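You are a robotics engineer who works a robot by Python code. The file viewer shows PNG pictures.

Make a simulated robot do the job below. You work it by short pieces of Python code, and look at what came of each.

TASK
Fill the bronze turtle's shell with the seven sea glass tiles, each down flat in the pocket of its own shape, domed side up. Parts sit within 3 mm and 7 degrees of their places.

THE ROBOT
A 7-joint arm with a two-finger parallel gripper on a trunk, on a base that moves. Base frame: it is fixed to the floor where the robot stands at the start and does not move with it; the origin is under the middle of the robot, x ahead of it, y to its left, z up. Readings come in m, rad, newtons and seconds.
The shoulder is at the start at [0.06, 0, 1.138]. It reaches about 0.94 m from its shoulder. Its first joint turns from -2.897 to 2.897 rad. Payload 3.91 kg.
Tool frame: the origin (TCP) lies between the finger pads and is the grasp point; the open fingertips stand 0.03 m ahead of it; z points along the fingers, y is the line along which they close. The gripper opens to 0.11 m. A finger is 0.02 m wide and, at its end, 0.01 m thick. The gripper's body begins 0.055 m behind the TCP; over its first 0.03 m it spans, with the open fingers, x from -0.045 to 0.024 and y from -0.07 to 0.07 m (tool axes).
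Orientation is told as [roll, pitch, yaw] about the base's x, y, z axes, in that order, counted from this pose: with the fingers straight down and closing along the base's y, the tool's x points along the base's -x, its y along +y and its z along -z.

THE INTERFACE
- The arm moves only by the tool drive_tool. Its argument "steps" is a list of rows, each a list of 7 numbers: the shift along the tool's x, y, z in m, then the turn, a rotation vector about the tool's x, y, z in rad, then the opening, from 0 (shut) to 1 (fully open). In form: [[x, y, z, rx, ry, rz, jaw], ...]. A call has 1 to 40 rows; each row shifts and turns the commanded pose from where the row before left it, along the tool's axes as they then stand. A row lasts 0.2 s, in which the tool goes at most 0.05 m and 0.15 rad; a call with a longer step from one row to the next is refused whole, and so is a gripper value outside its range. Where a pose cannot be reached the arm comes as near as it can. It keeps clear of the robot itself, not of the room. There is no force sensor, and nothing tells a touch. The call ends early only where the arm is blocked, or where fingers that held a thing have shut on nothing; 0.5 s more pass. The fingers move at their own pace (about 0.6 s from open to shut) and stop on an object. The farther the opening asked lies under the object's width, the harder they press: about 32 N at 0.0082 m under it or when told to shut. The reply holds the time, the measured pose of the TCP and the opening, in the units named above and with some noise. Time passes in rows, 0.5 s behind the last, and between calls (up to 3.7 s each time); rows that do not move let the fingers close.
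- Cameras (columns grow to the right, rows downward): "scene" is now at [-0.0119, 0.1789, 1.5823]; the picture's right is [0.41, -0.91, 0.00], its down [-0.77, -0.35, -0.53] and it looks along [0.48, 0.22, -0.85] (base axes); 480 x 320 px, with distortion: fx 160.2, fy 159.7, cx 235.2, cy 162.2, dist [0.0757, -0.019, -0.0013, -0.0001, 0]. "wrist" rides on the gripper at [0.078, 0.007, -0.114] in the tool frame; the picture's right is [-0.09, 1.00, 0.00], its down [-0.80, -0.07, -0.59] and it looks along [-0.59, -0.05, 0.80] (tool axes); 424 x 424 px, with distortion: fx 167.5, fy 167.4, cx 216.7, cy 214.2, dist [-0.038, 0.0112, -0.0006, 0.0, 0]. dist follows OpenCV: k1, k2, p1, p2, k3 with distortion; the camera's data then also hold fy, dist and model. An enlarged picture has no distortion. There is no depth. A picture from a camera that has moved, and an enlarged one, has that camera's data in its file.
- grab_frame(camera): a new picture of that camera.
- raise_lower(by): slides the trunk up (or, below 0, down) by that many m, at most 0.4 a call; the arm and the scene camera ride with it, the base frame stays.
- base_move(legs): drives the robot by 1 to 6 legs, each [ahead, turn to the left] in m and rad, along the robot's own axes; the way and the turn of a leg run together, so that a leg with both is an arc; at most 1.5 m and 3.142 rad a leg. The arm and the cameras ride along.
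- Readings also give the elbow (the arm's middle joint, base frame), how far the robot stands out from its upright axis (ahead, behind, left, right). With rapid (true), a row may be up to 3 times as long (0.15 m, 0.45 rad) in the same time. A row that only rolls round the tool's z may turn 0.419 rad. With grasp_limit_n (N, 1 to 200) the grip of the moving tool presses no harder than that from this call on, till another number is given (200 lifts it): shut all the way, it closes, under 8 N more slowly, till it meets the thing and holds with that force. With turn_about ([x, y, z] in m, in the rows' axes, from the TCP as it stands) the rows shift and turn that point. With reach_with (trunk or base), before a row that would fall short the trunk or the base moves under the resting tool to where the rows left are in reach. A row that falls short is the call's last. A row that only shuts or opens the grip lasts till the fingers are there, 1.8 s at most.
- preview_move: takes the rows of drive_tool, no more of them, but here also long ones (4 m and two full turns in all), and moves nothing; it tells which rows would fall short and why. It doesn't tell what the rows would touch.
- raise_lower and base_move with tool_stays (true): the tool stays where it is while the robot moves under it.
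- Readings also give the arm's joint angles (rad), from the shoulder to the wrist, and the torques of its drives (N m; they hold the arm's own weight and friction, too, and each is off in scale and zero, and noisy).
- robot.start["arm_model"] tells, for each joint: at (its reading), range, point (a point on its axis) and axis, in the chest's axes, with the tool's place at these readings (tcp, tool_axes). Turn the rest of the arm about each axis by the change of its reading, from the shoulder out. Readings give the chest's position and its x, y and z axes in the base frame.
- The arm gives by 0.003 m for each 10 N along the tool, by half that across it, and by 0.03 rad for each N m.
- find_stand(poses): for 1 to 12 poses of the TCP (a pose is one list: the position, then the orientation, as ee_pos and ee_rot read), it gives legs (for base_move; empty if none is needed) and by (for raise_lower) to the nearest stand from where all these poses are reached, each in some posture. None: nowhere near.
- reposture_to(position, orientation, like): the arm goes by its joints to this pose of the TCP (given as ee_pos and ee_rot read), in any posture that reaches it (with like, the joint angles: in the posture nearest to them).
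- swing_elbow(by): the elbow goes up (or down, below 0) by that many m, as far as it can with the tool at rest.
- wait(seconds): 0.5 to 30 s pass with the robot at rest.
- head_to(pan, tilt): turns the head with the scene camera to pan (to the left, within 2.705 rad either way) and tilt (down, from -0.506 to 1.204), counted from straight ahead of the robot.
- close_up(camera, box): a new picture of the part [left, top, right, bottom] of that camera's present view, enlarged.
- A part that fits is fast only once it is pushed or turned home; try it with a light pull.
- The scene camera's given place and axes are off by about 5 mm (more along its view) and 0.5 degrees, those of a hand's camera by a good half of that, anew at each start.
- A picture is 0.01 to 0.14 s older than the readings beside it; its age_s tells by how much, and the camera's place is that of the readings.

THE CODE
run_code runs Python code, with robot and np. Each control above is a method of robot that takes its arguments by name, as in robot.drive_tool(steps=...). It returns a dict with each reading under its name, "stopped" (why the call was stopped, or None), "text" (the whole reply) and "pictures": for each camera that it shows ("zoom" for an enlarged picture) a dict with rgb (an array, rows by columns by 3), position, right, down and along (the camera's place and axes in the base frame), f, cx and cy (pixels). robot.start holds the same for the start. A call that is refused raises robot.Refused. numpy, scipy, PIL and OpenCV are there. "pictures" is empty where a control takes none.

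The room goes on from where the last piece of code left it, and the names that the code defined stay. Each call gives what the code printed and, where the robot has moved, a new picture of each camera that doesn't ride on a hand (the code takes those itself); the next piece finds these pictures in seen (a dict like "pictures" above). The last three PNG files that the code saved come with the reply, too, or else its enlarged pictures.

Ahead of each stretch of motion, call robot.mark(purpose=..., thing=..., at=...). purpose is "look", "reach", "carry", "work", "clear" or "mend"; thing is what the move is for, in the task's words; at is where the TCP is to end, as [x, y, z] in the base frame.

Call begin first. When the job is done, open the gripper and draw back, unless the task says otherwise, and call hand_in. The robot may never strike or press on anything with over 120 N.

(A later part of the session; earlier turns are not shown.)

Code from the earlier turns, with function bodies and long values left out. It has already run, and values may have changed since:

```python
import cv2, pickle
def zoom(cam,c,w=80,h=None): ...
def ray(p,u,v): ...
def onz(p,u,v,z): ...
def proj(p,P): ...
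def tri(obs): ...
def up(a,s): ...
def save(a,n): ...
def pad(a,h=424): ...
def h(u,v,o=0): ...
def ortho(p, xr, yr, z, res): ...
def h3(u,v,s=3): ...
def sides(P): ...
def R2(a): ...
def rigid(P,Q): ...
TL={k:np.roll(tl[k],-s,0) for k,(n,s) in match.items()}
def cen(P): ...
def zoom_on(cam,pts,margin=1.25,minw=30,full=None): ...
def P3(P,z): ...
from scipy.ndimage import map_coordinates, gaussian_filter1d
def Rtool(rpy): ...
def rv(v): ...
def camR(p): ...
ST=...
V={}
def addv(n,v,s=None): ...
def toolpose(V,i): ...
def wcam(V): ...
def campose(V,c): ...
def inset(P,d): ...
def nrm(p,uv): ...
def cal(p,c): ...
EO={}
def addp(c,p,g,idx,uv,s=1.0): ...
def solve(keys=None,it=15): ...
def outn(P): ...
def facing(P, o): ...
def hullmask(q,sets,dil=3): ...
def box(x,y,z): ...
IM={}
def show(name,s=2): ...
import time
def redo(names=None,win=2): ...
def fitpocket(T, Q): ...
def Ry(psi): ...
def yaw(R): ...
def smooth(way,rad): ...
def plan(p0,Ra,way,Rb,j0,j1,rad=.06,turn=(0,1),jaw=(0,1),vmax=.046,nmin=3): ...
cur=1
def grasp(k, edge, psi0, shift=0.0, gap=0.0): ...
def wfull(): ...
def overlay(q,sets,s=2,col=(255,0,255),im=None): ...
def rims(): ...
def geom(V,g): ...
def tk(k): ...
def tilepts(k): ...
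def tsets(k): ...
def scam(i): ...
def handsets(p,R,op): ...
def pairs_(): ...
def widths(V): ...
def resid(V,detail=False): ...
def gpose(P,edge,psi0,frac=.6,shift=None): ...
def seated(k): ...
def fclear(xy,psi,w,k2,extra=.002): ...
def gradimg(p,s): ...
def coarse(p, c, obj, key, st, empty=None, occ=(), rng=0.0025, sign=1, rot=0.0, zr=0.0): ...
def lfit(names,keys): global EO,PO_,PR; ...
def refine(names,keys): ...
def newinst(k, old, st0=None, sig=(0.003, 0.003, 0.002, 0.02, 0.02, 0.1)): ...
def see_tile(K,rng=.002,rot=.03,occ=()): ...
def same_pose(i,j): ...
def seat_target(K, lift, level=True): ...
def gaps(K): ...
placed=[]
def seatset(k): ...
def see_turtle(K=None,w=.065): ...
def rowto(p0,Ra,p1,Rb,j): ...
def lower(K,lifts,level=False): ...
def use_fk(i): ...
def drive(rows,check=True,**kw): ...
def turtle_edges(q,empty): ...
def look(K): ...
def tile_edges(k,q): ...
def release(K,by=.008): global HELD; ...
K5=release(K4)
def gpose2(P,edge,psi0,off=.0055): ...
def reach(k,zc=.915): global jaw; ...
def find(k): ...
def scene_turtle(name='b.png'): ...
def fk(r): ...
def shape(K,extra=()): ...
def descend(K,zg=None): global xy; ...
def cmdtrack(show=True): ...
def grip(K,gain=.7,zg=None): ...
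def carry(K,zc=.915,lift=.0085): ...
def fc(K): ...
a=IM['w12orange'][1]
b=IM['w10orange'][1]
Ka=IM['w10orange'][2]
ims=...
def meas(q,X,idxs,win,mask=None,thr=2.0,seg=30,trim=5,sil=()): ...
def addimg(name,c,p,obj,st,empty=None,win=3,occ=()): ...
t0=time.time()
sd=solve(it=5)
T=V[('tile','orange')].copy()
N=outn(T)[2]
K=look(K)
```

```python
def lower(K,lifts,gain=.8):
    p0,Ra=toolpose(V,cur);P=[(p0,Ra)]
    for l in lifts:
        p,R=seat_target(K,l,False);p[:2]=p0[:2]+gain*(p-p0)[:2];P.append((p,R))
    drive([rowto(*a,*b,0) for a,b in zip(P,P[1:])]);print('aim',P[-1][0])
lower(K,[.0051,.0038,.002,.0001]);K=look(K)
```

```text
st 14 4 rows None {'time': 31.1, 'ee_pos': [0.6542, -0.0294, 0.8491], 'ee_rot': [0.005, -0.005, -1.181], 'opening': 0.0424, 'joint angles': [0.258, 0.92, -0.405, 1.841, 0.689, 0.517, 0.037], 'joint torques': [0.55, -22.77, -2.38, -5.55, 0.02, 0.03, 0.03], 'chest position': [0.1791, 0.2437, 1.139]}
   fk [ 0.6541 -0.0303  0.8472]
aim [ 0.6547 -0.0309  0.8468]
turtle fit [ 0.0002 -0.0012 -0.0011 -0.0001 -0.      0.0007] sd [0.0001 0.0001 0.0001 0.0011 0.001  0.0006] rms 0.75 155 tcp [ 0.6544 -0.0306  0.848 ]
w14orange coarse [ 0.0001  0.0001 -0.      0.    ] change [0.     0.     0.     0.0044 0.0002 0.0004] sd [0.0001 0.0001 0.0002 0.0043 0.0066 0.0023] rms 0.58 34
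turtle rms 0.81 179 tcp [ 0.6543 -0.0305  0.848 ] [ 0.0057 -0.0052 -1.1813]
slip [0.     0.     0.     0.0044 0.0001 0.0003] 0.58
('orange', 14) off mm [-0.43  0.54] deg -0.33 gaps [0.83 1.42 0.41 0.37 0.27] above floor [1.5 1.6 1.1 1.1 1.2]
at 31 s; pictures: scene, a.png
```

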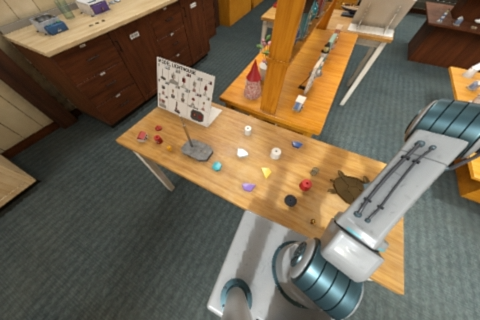

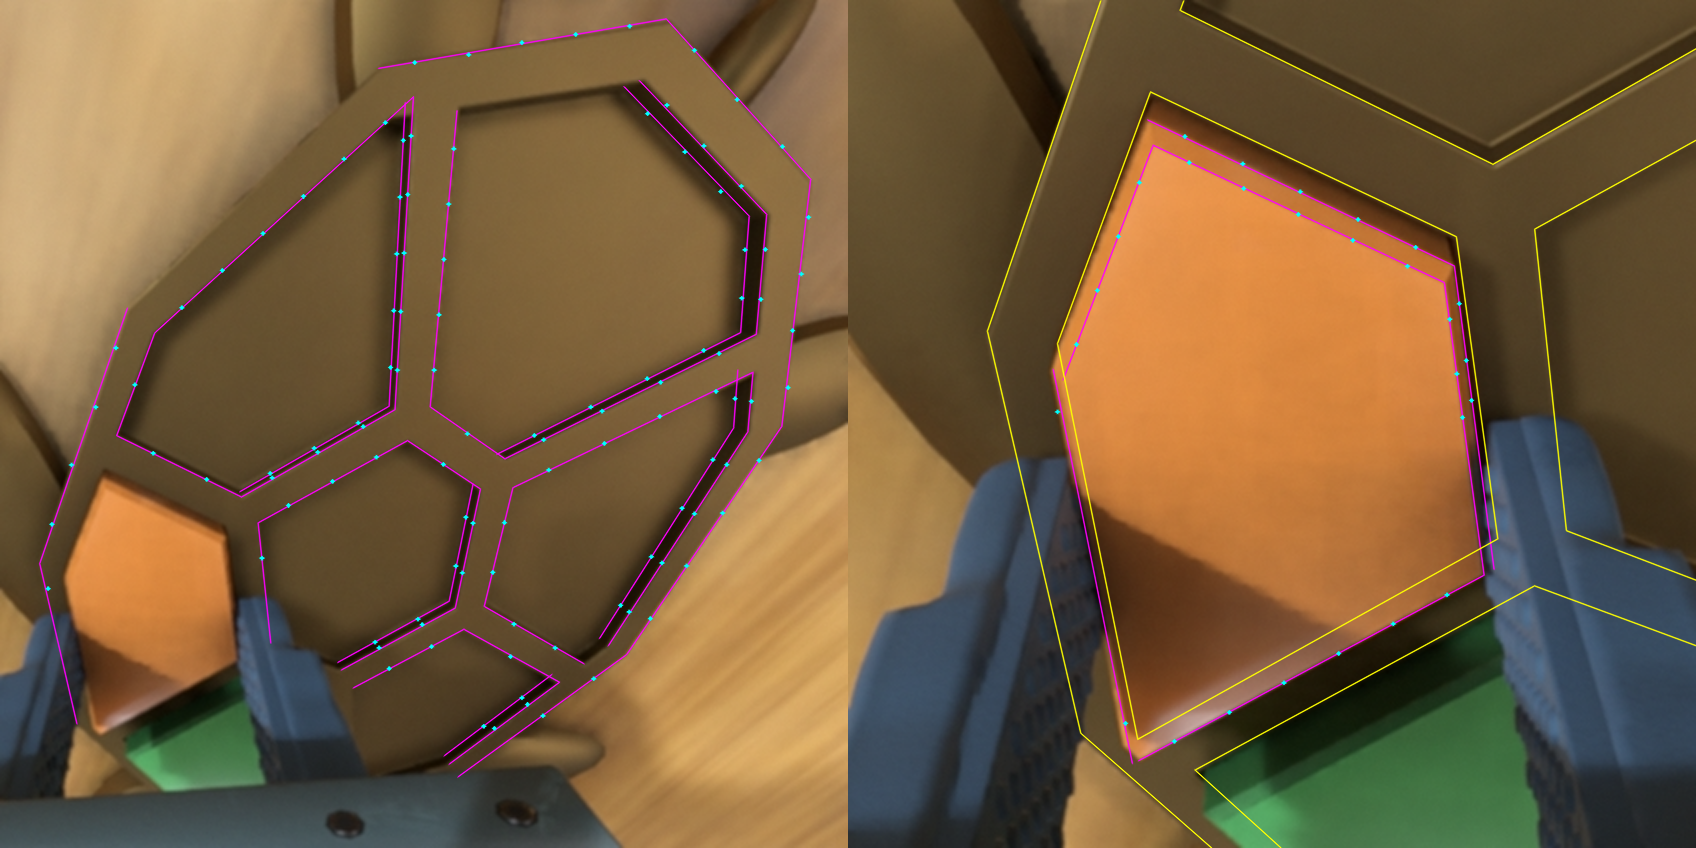

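```python
K=release(K,.006);SEAT={'green':K5,'orange':K}
```

```text
st 15 1 rows None {'time': 32.3, 'ee_pos': [0.6556, -0.0304, 0.8463], 'ee_rot': [0.003, -0.003, -1.181], 'opening': 0.0484, 'joint angles': [0.258, 0.923, -0.405, 1.838, 0.689, 0.518, 0.038], 'joint torques': [0.57, -25.6, -2.77, -6.28, 0.09, 0.03, -0.01], 'chest position': [0.1793, 0.2435, 1.1388]}
   fk [ 0.6545 -0.0305  0.8466]
turtle fit [-0.0011 -0.0003 -0.     -0.0002 -0.0005  0.0011] sd [0.0001 0.0001 0.0001 0.0011 0.001  0.0006] rms 0.74 151 tcp [ 0.6545 -0.0307  0.8463]
w15orange coarse [ 0.0005 -0.0006 -0.      0.    ] change [ 0.0001  0.      0.0014 -0.0015 -0.0082  0.0011] sd [0.0001 0.0001 0.0002 0.0046 0.0077 0.0019] rms 0.62 39
turtle rms 0.79 176 tcp [ 0.6544 -0.0307  0.8461] [ 0.0048 -0.003  -1.1808]
slip [ 0.0001  0.      0.0014 -0.0015 -0.0082  0.0011] 0.62
('orange', 15) off mm [-0.23  0.42] deg -0.24 gaps [0.74 1.22 0.6  0.58 0.4 ] above floor [1.1 1.3 0.6 0.5 0.6]
at 32 s; pictures: scene, a.png
```

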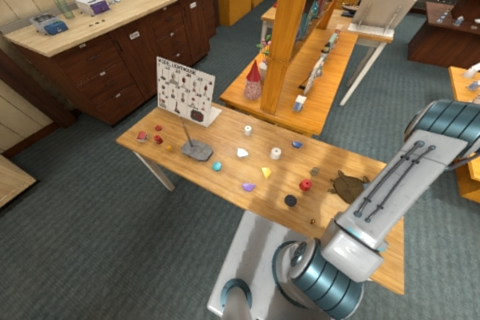

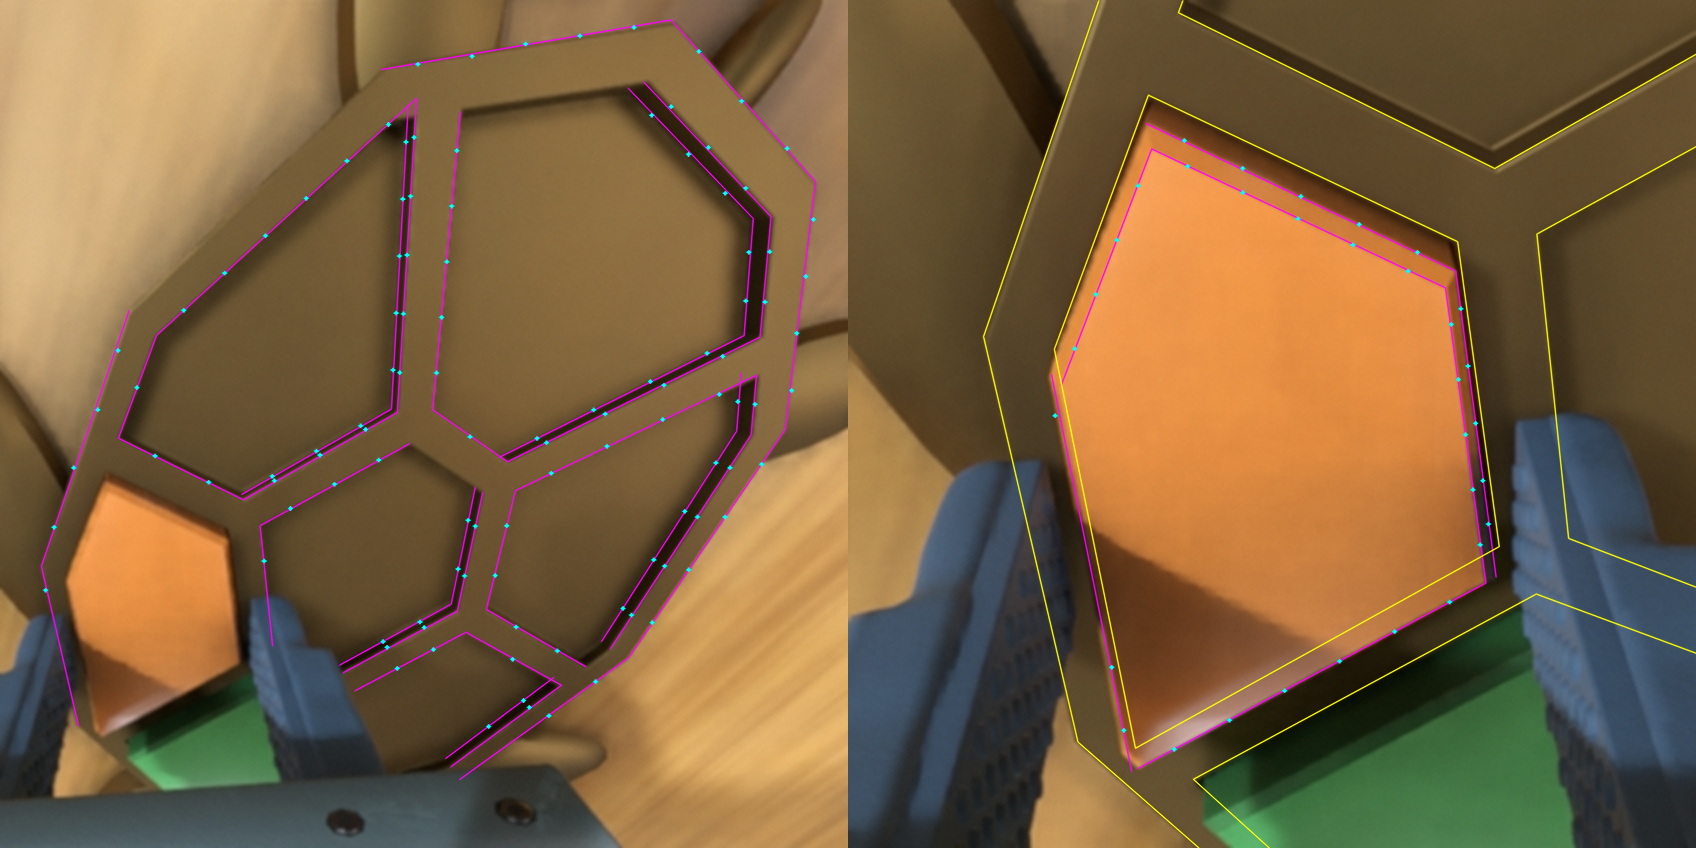

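```python
placed.append('orange')
reach('yellow');K=find('yellow');shape(K);scene_turtle();cmdtrack()
save(np.hstack([up(wfull()['rgb'],2),show('w%dyellow'%cur)]),'a.png')
```

```text
st 16 20 rows None {'time': 36.7, 'ee_pos': [0.6327, 0.4348, 0.8634], 'ee_rot': [-0.001, 0.002, 0.673], 'opening': 0.0623, 'joint angles': [-0.541, 0.764, -0.089, 2.054, 0.182, 0.332, -0.379], 'joint torques': [0.91, -23.89, -0.97, -5.16, 0.08, 0.06, 0.08], 'chest position': [0.1793, 0.2439, 1.1392]}
   fk [0.6316 0.4339 0.8633]
w16yellow coarse [-0.0009  0.0002 -0.      0.    ] change [-0.001   0.     -0.      0.      0.      0.0008] sd [0.     0.     0.     0.0001 0.0001 0.0014] rms 0.8 57
cost 486.6 n 3365
cost 486.5 n 3365
play [0.95 0.79 0.89 0.91 0.79 0.91 0.96 0.84 0.87 0.93 0.81 0.88] pose [-0.0009  0.     -0.      0.     -0.      0.0018] tcp [0.6318 0.434  0.8635]
7 3 fit-cmd [0.4 0.1 1.2] fk-cmd [ 0.5 -0.   2. ] rot [-0.1 -0.7  2.4]
8 1 fit-cmd [-0.4 -0.4  1.2] fk-cmd [-0.6 -0.8  1.9] rot [ 0.2 -4.6  2.3]
9 15 fit-cmd [-1.4  0.3 -2.7] fk-cmd [-1.7  0.7 -0.9] rot [-5.  -1.1  3.1]
10 3 fit-cmd [ 0.5  1.8 -3.4] fk-cmd [ 0.4  1.5 -1.4] rot [-5.5 -3.5 -0.9]
11 1 fit-cmd [ 0.4  0.3 -2.8] fk-cmd [ 0.3 -0.  -1.2] rot [ 0.6 -1.3  0.8]
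12 18 fit-cmd [ 1.4 -1.2 -0.3] fk-cmd [ 1.1 -1.4  0.1] rot [-4.7 -3.6  1.2]
13 2 fit-cmd [ 0.9 -0.7 -0.8] fk-cmd [ 0.2 -0.7 -0.9] rot [-3.1 -2.9  4.9]
14 4 fit-cmd [ 0.5 -0.4  0.3] fk-cmd [ 0.4 -0.1  0.3] rot [-3.  -3.2 -1.2]
15 1 fit-cmd [ 0.7 -0.6 -1.5] fk-cmd [ 0.8 -0.3 -0.7] rot [-1.3 -1.5 -0.7]
16 20 fit-cmd [ 0.6 -1.  -0.6] fk-cmd [ 0.4 -1.1 -0.8] rot [-4.4 -0.8  0.5]
at 37 s; pictures: scene, b.png, a.png
```

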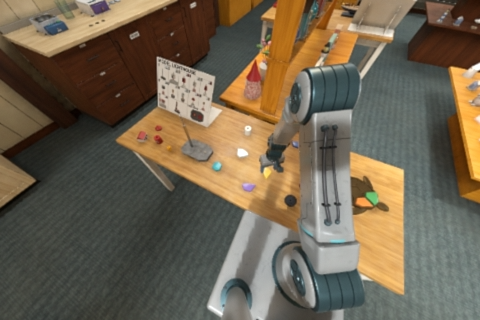

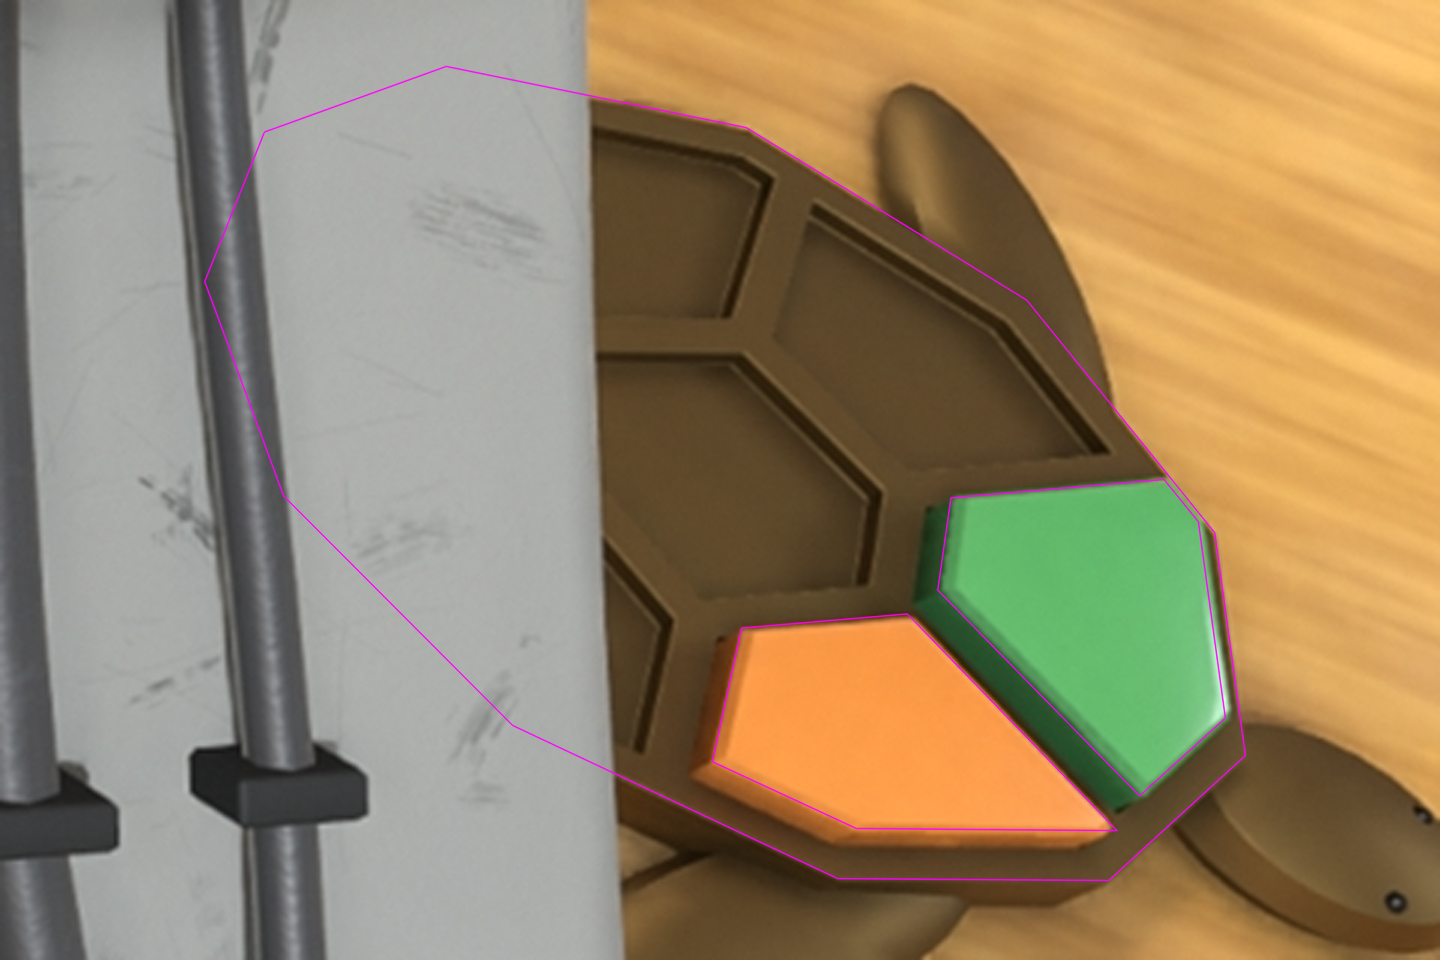

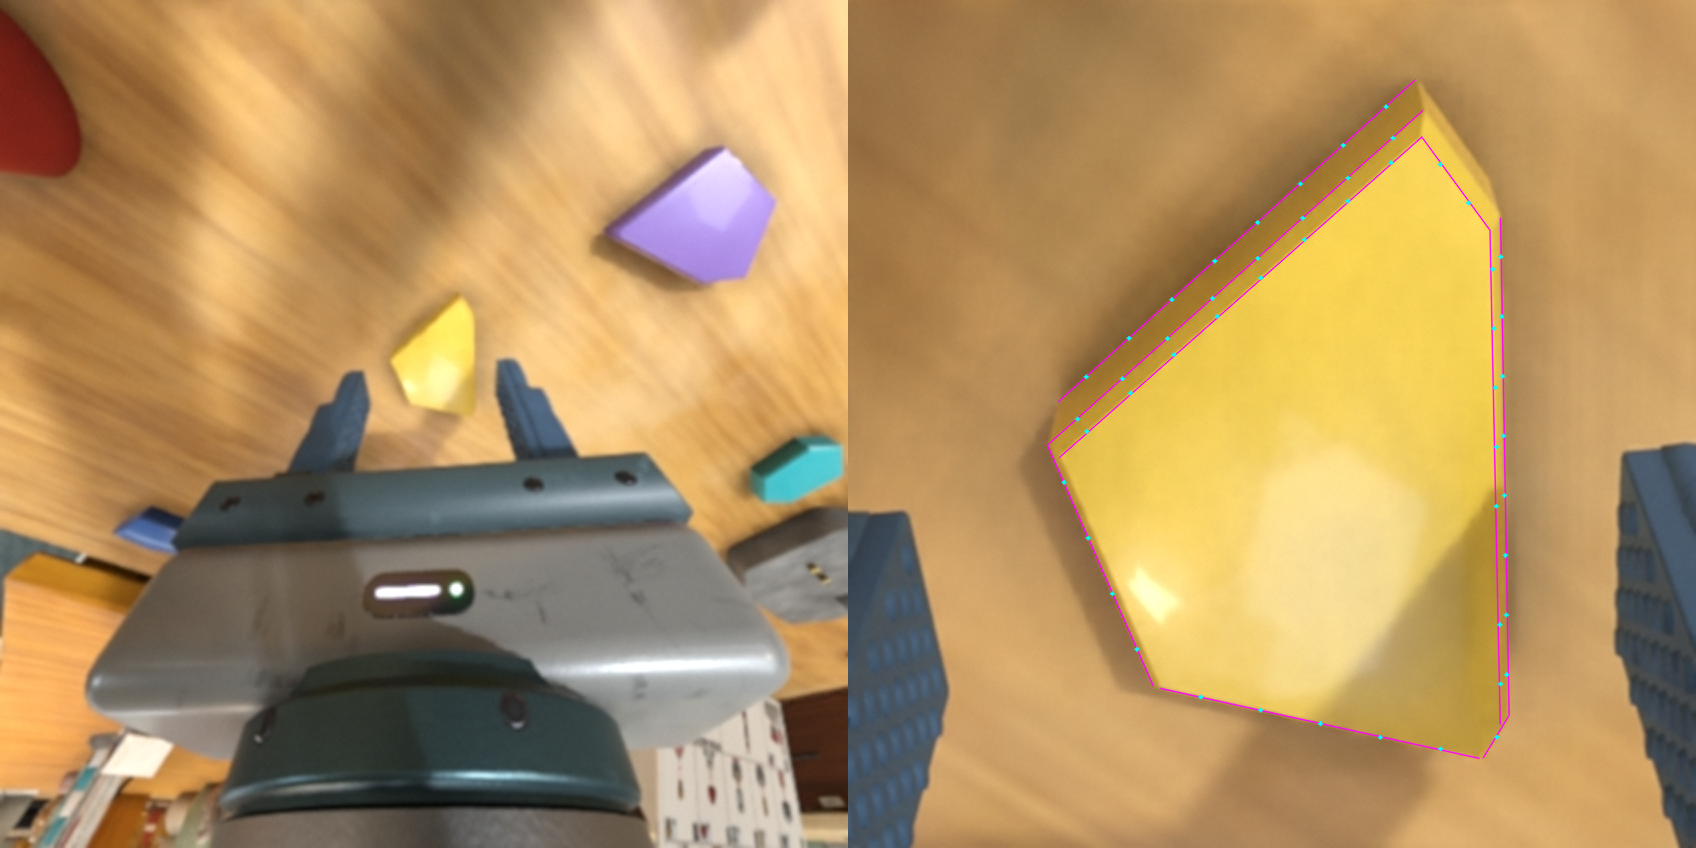

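```python
side={}
for k in ['purple','teal']:
    side[k]=(cur,zoom_on('wrist',tilepts(k),full=wfull(),minw=60))
save(np.hstack([up(side[k][1]['rgb'],2) for k in side]),'c.png')
descend(K);K=grip(K)
```

```text
[0.6313 0.4345] 38.46750513609785 0.0459163759017581
st 17 3 rows None {'time': 37.7, 'ee_pos': [0.6307, 0.4354, 0.8347], 'ee_rot': [-0.001, 0.0, 0.673], 'opening': 0.0623, 'joint angles': [-0.532, 0.831, -0.072, 2.037, 0.187, 0.279, -0.379], 'joint torques': [0.18, -23.99, -0.72, -4.44, 0.01, 0.08, -0.02], 'chest position': [0.1792, 0.2437, 1.1392]}
   fk [0.6308 0.4359 0.8361]
rms (np.float64(0.7528646880349977), 56)
cost 501.3 n 3421
cost 501.2 n 3421
play [0.99 0.77 0.86 0.91 0.78 0.91 1.   0.84 0.84 0.94 0.82 0.87] pose [-0.0008  0.0002 -0.      0.     -0.      0.0016] tcp [0.6307 0.4357 0.8364]
trim [ 0. -0.  0.] w 0.045912163882863434
st 18 1 rows None {'time': 38.9, 'ee_pos': [0.631, 0.4353, 0.835], 'ee_rot': [0.006, 0.0, 0.673], 'opening': 0.0449, 'joint angles': [-0.52, 0.829, -0.061, 2.037, 0.187, 0.281, -0.386], 'joint torques': [0.41, -22.85, -0.62, -5.27, -0.02, 0.18, -0.03], 'chest position': [0.1793, 0.2437, 1.1391]}
   fk [0.6306 0.4365 0.8368]
w18yellow coarse [-0.0011  0.001  -0.      0.    ] change [-0.0008  0.0008 -0.     -0.      0.     -0.0069] sd [0.     0.     0.     0.0001 0.0001 0.0015] rms 0.66 46
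(np.float64(0.5482590524594978), 52) tcp [0.6307 0.4357 0.8368]
at 39 s; pictures: scene, c.png, a.png, b.png
```

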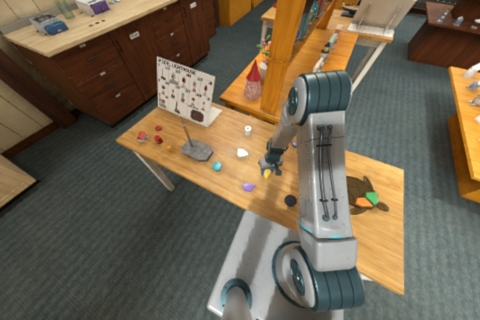

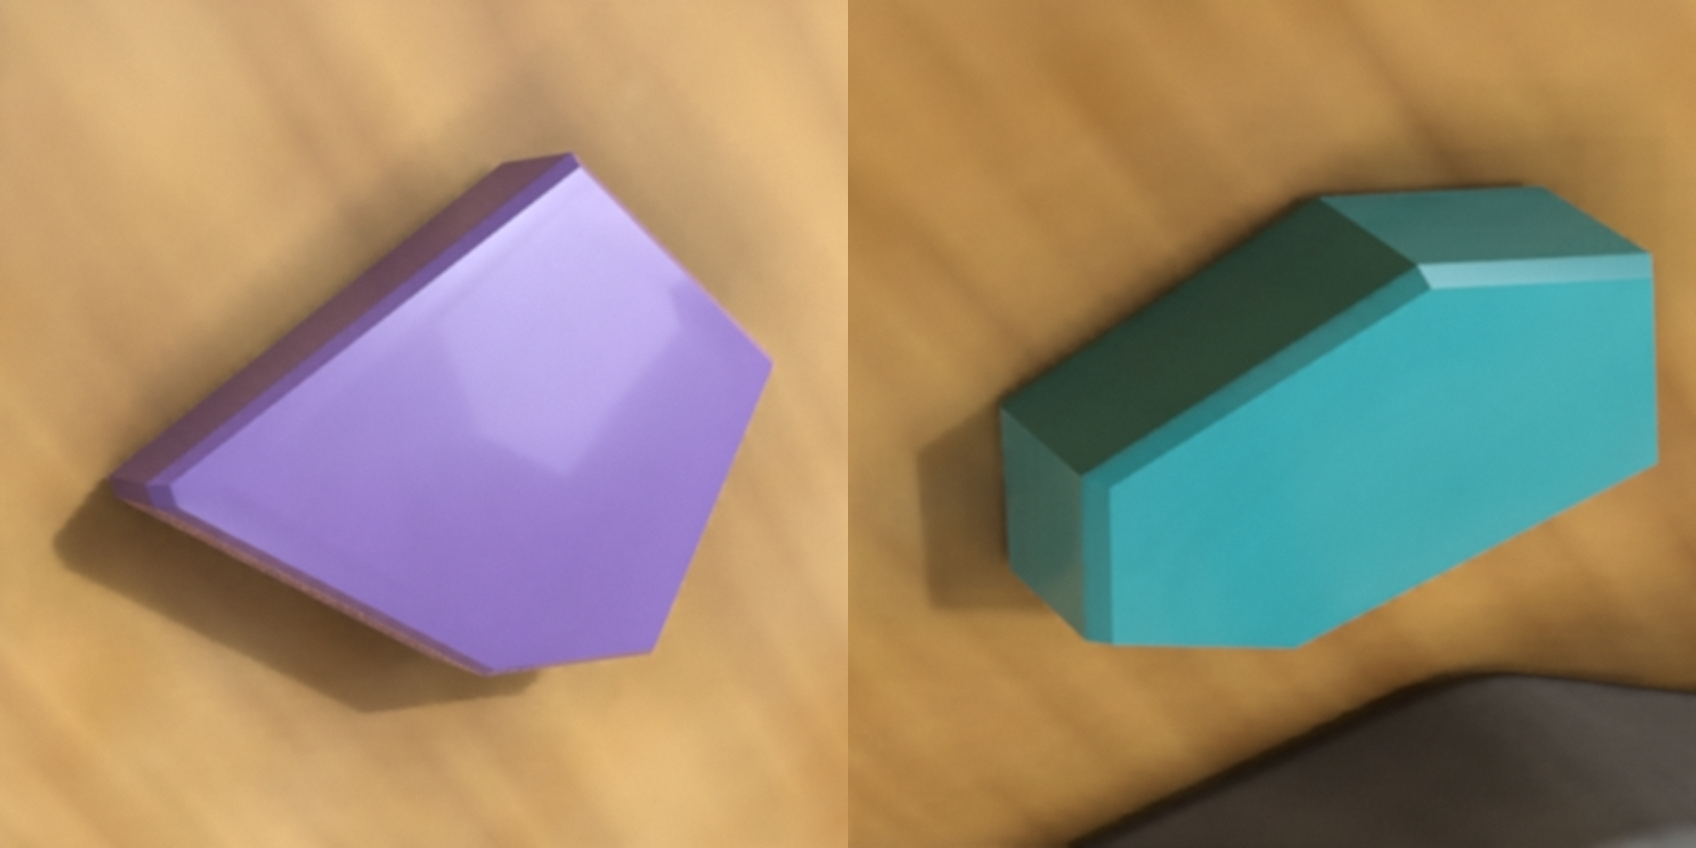

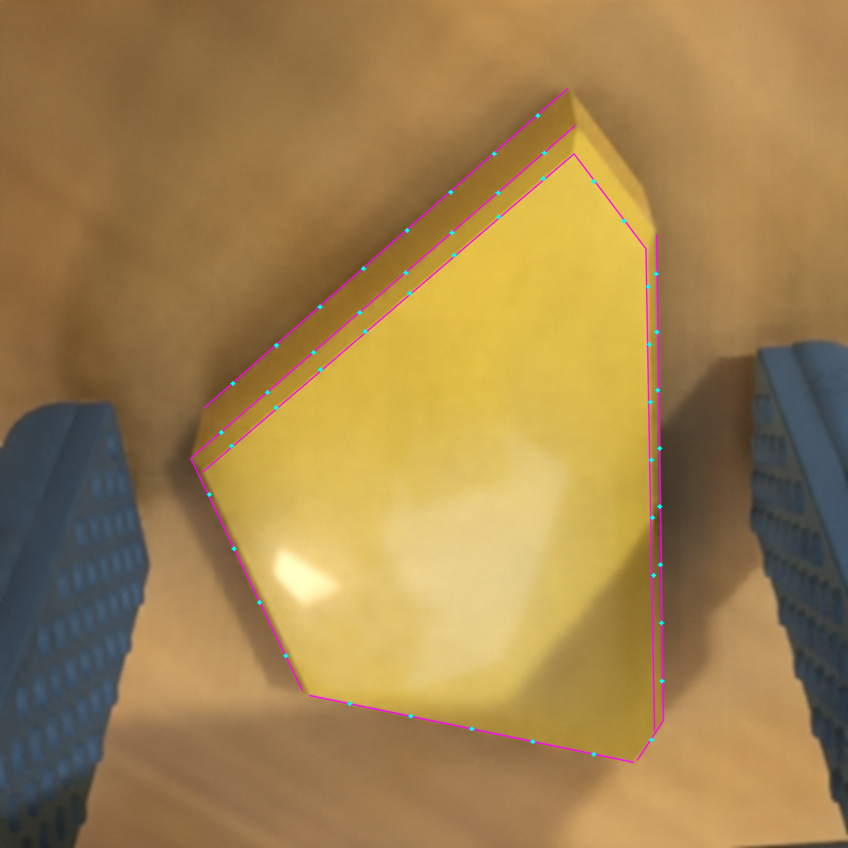

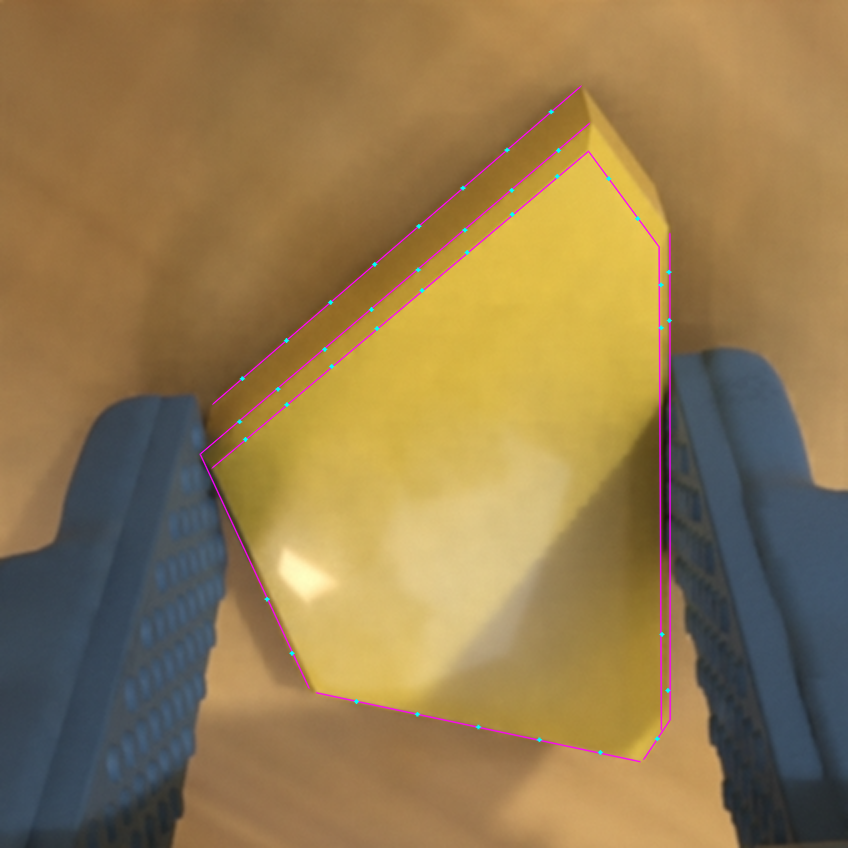

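```python
carry(K,lift=.009);K=look(K);fc(K)
```

```text
target [0.7487 0.0298 0.8555] -80.38921630413428
st 19 24 rows None {'time': 44.0, 'ee_pos': [0.7475, 0.0296, 0.8526], 'ee_rot': [-0.004, 0.006, -1.404], 'opening': 0.045, 'joint angles': [0.028, 1.026, -0.522, 1.618, 0.724, 0.709, 0.48], 'joint torques': [0.03, -27.63, -3.12, -6.87, 0.08, 0.06, 0.02], 'chest position': [0.1785, 0.2413, 1.1378]}
   fk [0.7474 0.0294 0.8533]
turtle fit [ 0.0008 -0.0005 -0.      0.0023 -0.0011  0.0009] sd [0.0001 0.0001 0.0001 0.0014 0.0013 0.0009] rms 0.83 84 tcp [0.7483 0.0291 0.8526]
w19yellow coarse [ 0.0001  0.0001 -0.      0.    ] change [-0.0001  0.0002  0.0002  0.002   0.005   0.0003] sd [0.0001 0.0001 0.0002 0.004  0.0045 0.0016] rms 0.65 47
turtle rms 0.92 102 tcp [0.7483 0.0292 0.8525] [-0.0028  0.0084 -1.4021]
slip [-0.0001  0.0002  0.0002  0.002   0.005   0.0003] 0.65
('yellow', 19) off mm [-0.52 -0.18] deg 0.07 gaps [1.49 1.32 1.26 0.68 0.25 0.59] above floor [6.5 6.4 5.8 5.7 6.1 6.4]
finger room {'green': 49.5, 'orange': 53.3} seat z 0.8464
at 44 s; pictures: scene, a.png
```

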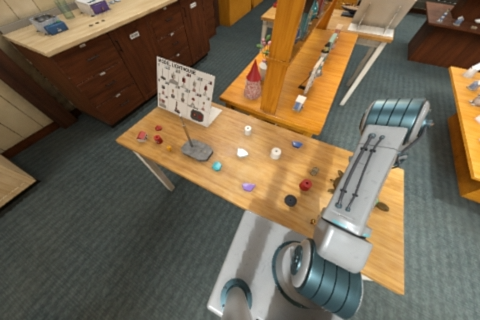

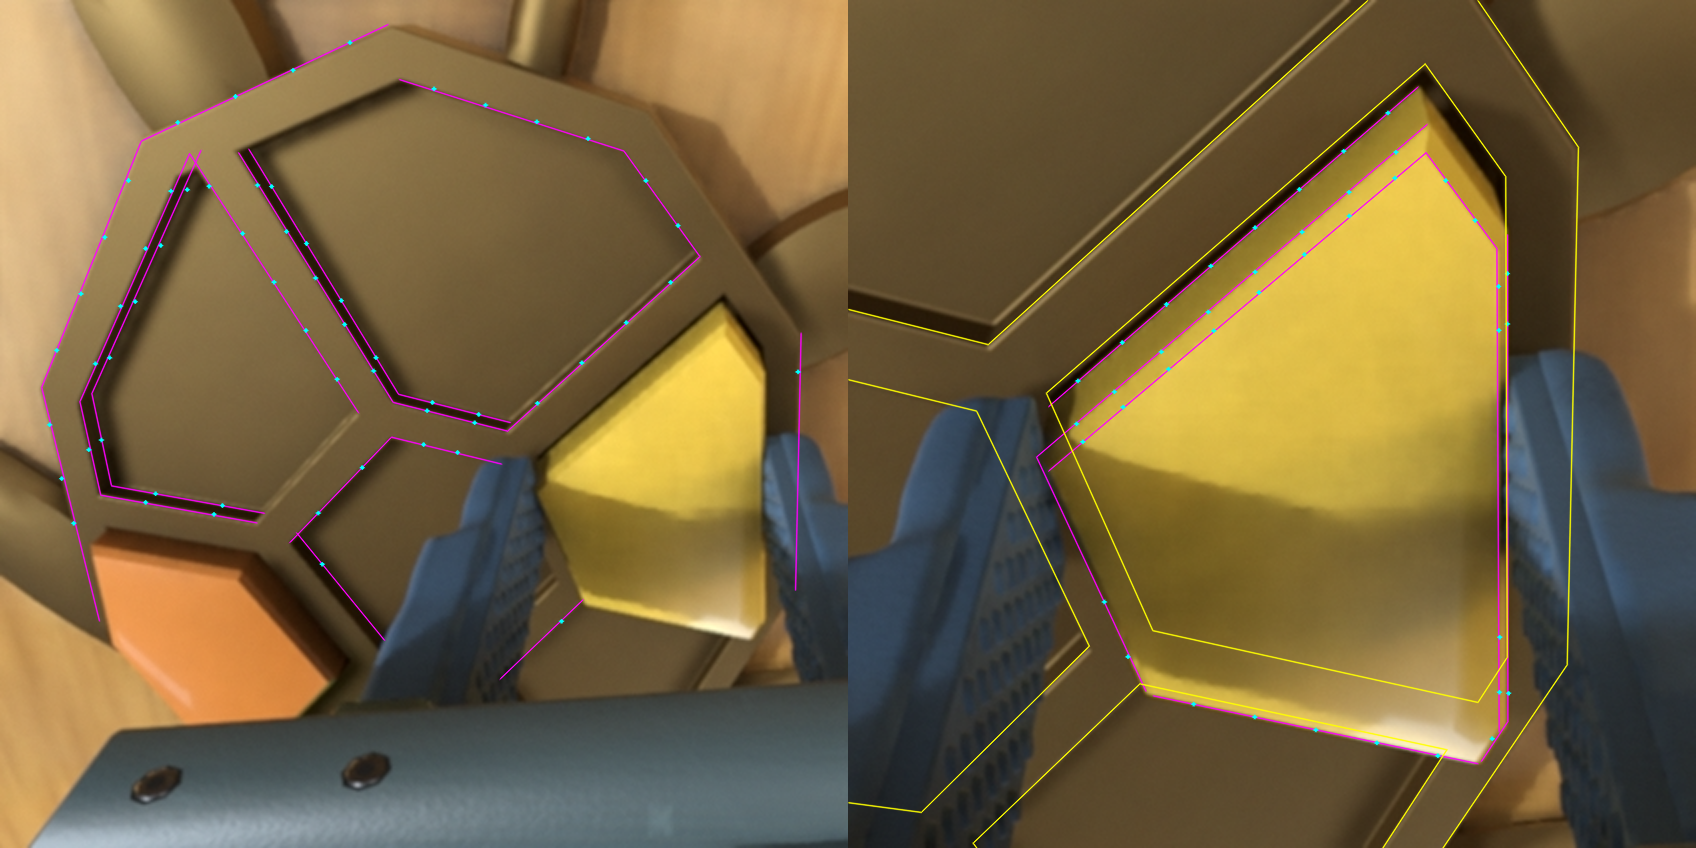

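```python
lower(K,[.0053,.0035,.0018,.0006]);K=look(K)
```

```text
st 20 4 rows None {'time': 45.0, 'ee_pos': [0.7485, 0.0282, 0.8468], 'ee_rot': [-0.002, 0.005, -1.402], 'opening': 0.045, 'joint angles': [0.031, 1.037, -0.517, 1.611, 0.728, 0.702, 0.478], 'joint torques': [0.18, -26.44, -2.9, -6.44, 0.21, -0.12, -0.06], 'chest position': [0.1781, 0.2416, 1.1379]}
   fk [0.7488 0.0292 0.8482]
aim [0.7487 0.0293 0.847 ]
turtle fit [ 0.0008  0.0006  0.001   0.002  -0.0005 -0.0003] sd [0.0001 0.0001 0.0001 0.0014 0.0013 0.0009] rms 0.83 87 tcp [0.7493 0.0288 0.8478]
w20yellow coarse [ 0.0001  0.0001 -0.      0.    ] change [ 0.     -0.      0.     -0.0015 -0.0015 -0.0003] sd [0.0001 0.0001 0.0002 0.0046 0.0051 0.0016] rms 0.69 39
turtle rms 0.91 106 tcp [0.7493 0.0289 0.8477] [-0.0014  0.0072 -1.4018]
slip [ 0.     -0.      0.     -0.0014 -0.0016 -0.0003] 0.69
('yellow', 20) off mm [ 0.52 -0.56] deg 0.07 gaps [0.98 0.36 0.15 0.5  1.07 1.6 ] above floor [1.7 1.6 1.2 1.2 1.4 1.6]
at 45 s; pictures: scene, a.png
```

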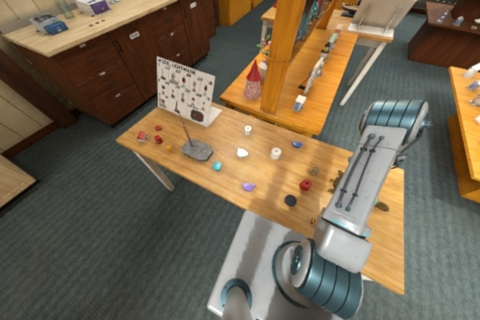

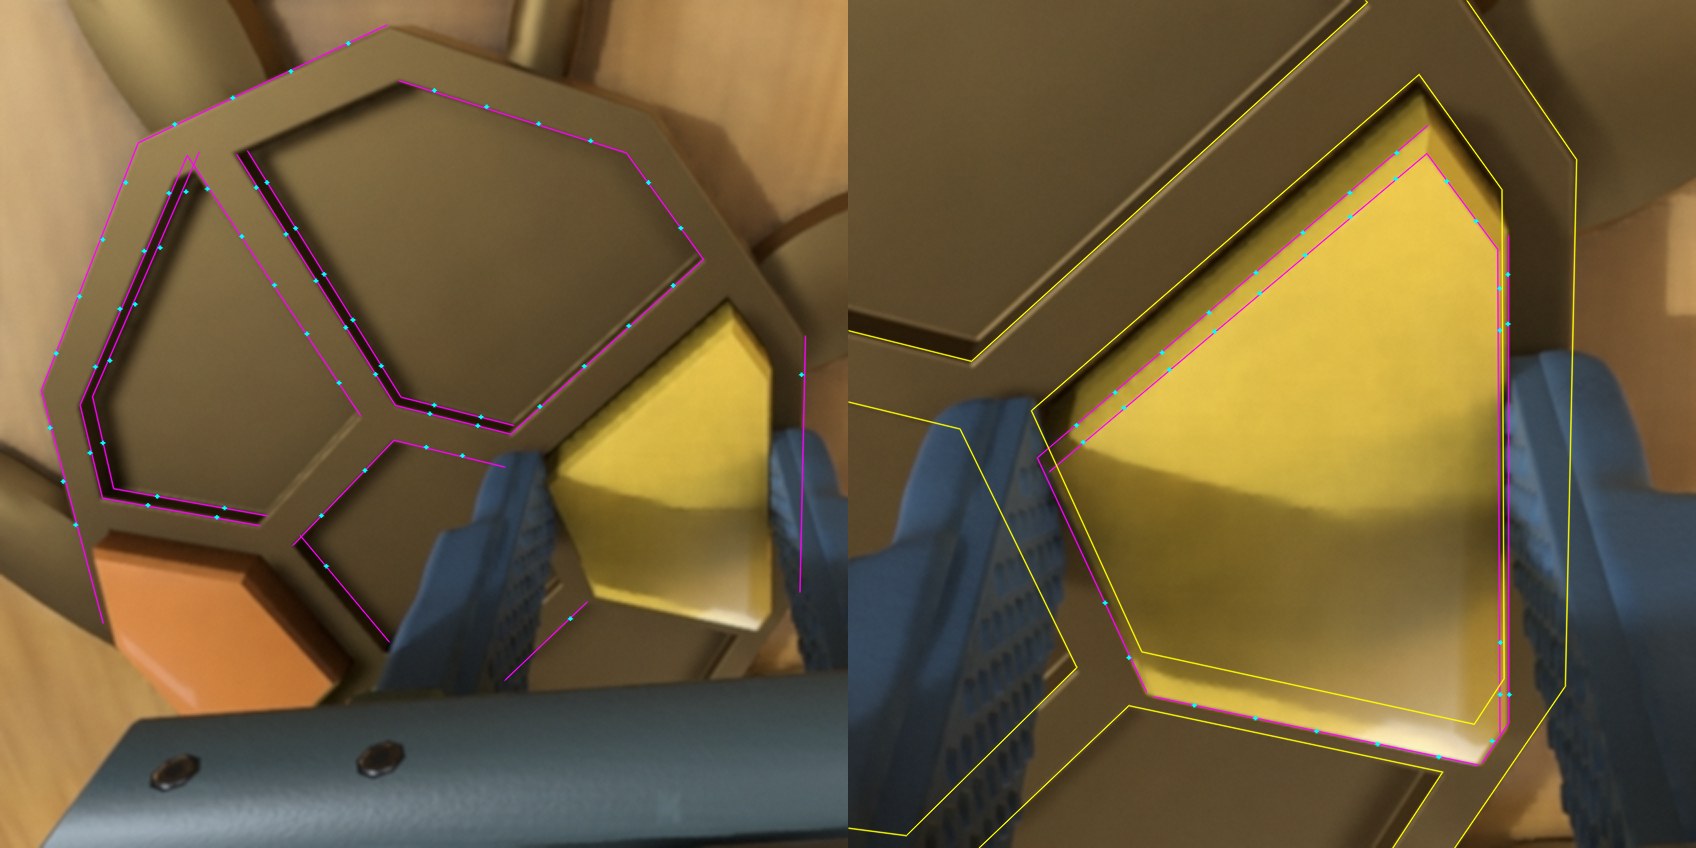

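```python
def is_seated(K):
    z=geom(V,('bot',)+K)[:,2]-V['g'][2]+V['g'][3];return z.max()<.0022
def nexttile(k,**kw):
    reach(k,**kw);K=find(k);shape(K);scene_turtle();save(np.hstack([up(wfull()['rgb'],2),show('w%d%s'%(cur,k))]),'a.png');return K
import shutil
K=release(K,.006);SEAT['yellow']=K;shutil.copy('a.png','c.png')
if is_seated(K):
    placed.append('yellow');K=nexttile('white',zc=.925)
```

```text
st 21 1 rows None {'time': 45.6, 'ee_pos': [0.7487, 0.0299, 0.8466], 'ee_rot': [-0.002, 0.005, -1.402], 'opening': 0.0509, 'joint angles': [0.031, 1.037, -0.515, 1.613, 0.728, 0.698, 0.478], 'joint torques': [0.67, -26.73, -3.56, -7.2, -0.09, 0.23, 0.0], 'chest position': [0.1784, 0.2414, 1.1378]}
   fk [0.7486 0.0297 0.8471]
turtle fit [ 0.0007 -0.001  -0.0002  0.0014 -0.001  -0.0008] sd [0.0001 0.0001 0.0001 0.0013 0.0013 0.0009] rms 0.82 87 tcp [0.7494 0.0289 0.8464]
w21yellow coarse [-0.0002 -0.0006 -0.      0.    ] change [ 0.     -0.0005  0.0004 -0.0145 -0.0129 -0.0016] sd [0.0001 0.0002 0.0003 0.0064 0.0059 0.0017] rms 0.84 48
turtle rms 0.85 110 tcp [0.7494 0.029  0.8463] [-0.001   0.0064 -1.402 ]
slip [ 0.     -0.0005  0.0004 -0.0145 -0.0129 -0.0016] 0.84
('yellow', 21) off mm [ 0.66 -0.99] deg -0.03 gaps [ 1.13  0.24 -0.09  0.05  1.01  2.04] above floor [0.2 0.3 0.8 0.9 0.5 0.1]
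st 22 22 rows None {'time': 50.5, 'ee_pos': [0.7016, 0.6176, 0.8624], 'ee_rot': [0.002, -0.001, -1.917], 'opening': 0.0697, 'joint angles': [-1.107, 1.134, -0.681, 1.436, 0.836, 0.873, 2.065], 'joint torques': [0.17, -29.04, -4.65, -6.69, 0.1, -0.08, -0.08], 'chest position': [0.1782, 0.2416, 1.1382]}
   fk [0.7014 0.6175 0.8626]
w22white coarse [-0.0016  0.0002 -0.      0.    ] change [-0.0014  0.0003  0.     -0.      0.     -0.0036] sd [0.     0.     0.     0.0001 0.0001 0.0015] rms 0.75 61
cost 671.9 n 3992
cost 671.9 n 3992
play [0.88 0.87 0.94 0.85 0.95 0.82 0.91 0.88 0.91 0.86 0.87 0.98] pose [-0.0013  0.0005  0.      0.     -0.     -0.004 ] tcp [0.7015 0.6175 0.862 ]
at 50 s; pictures: scene, c.png, b.png, a.png
```

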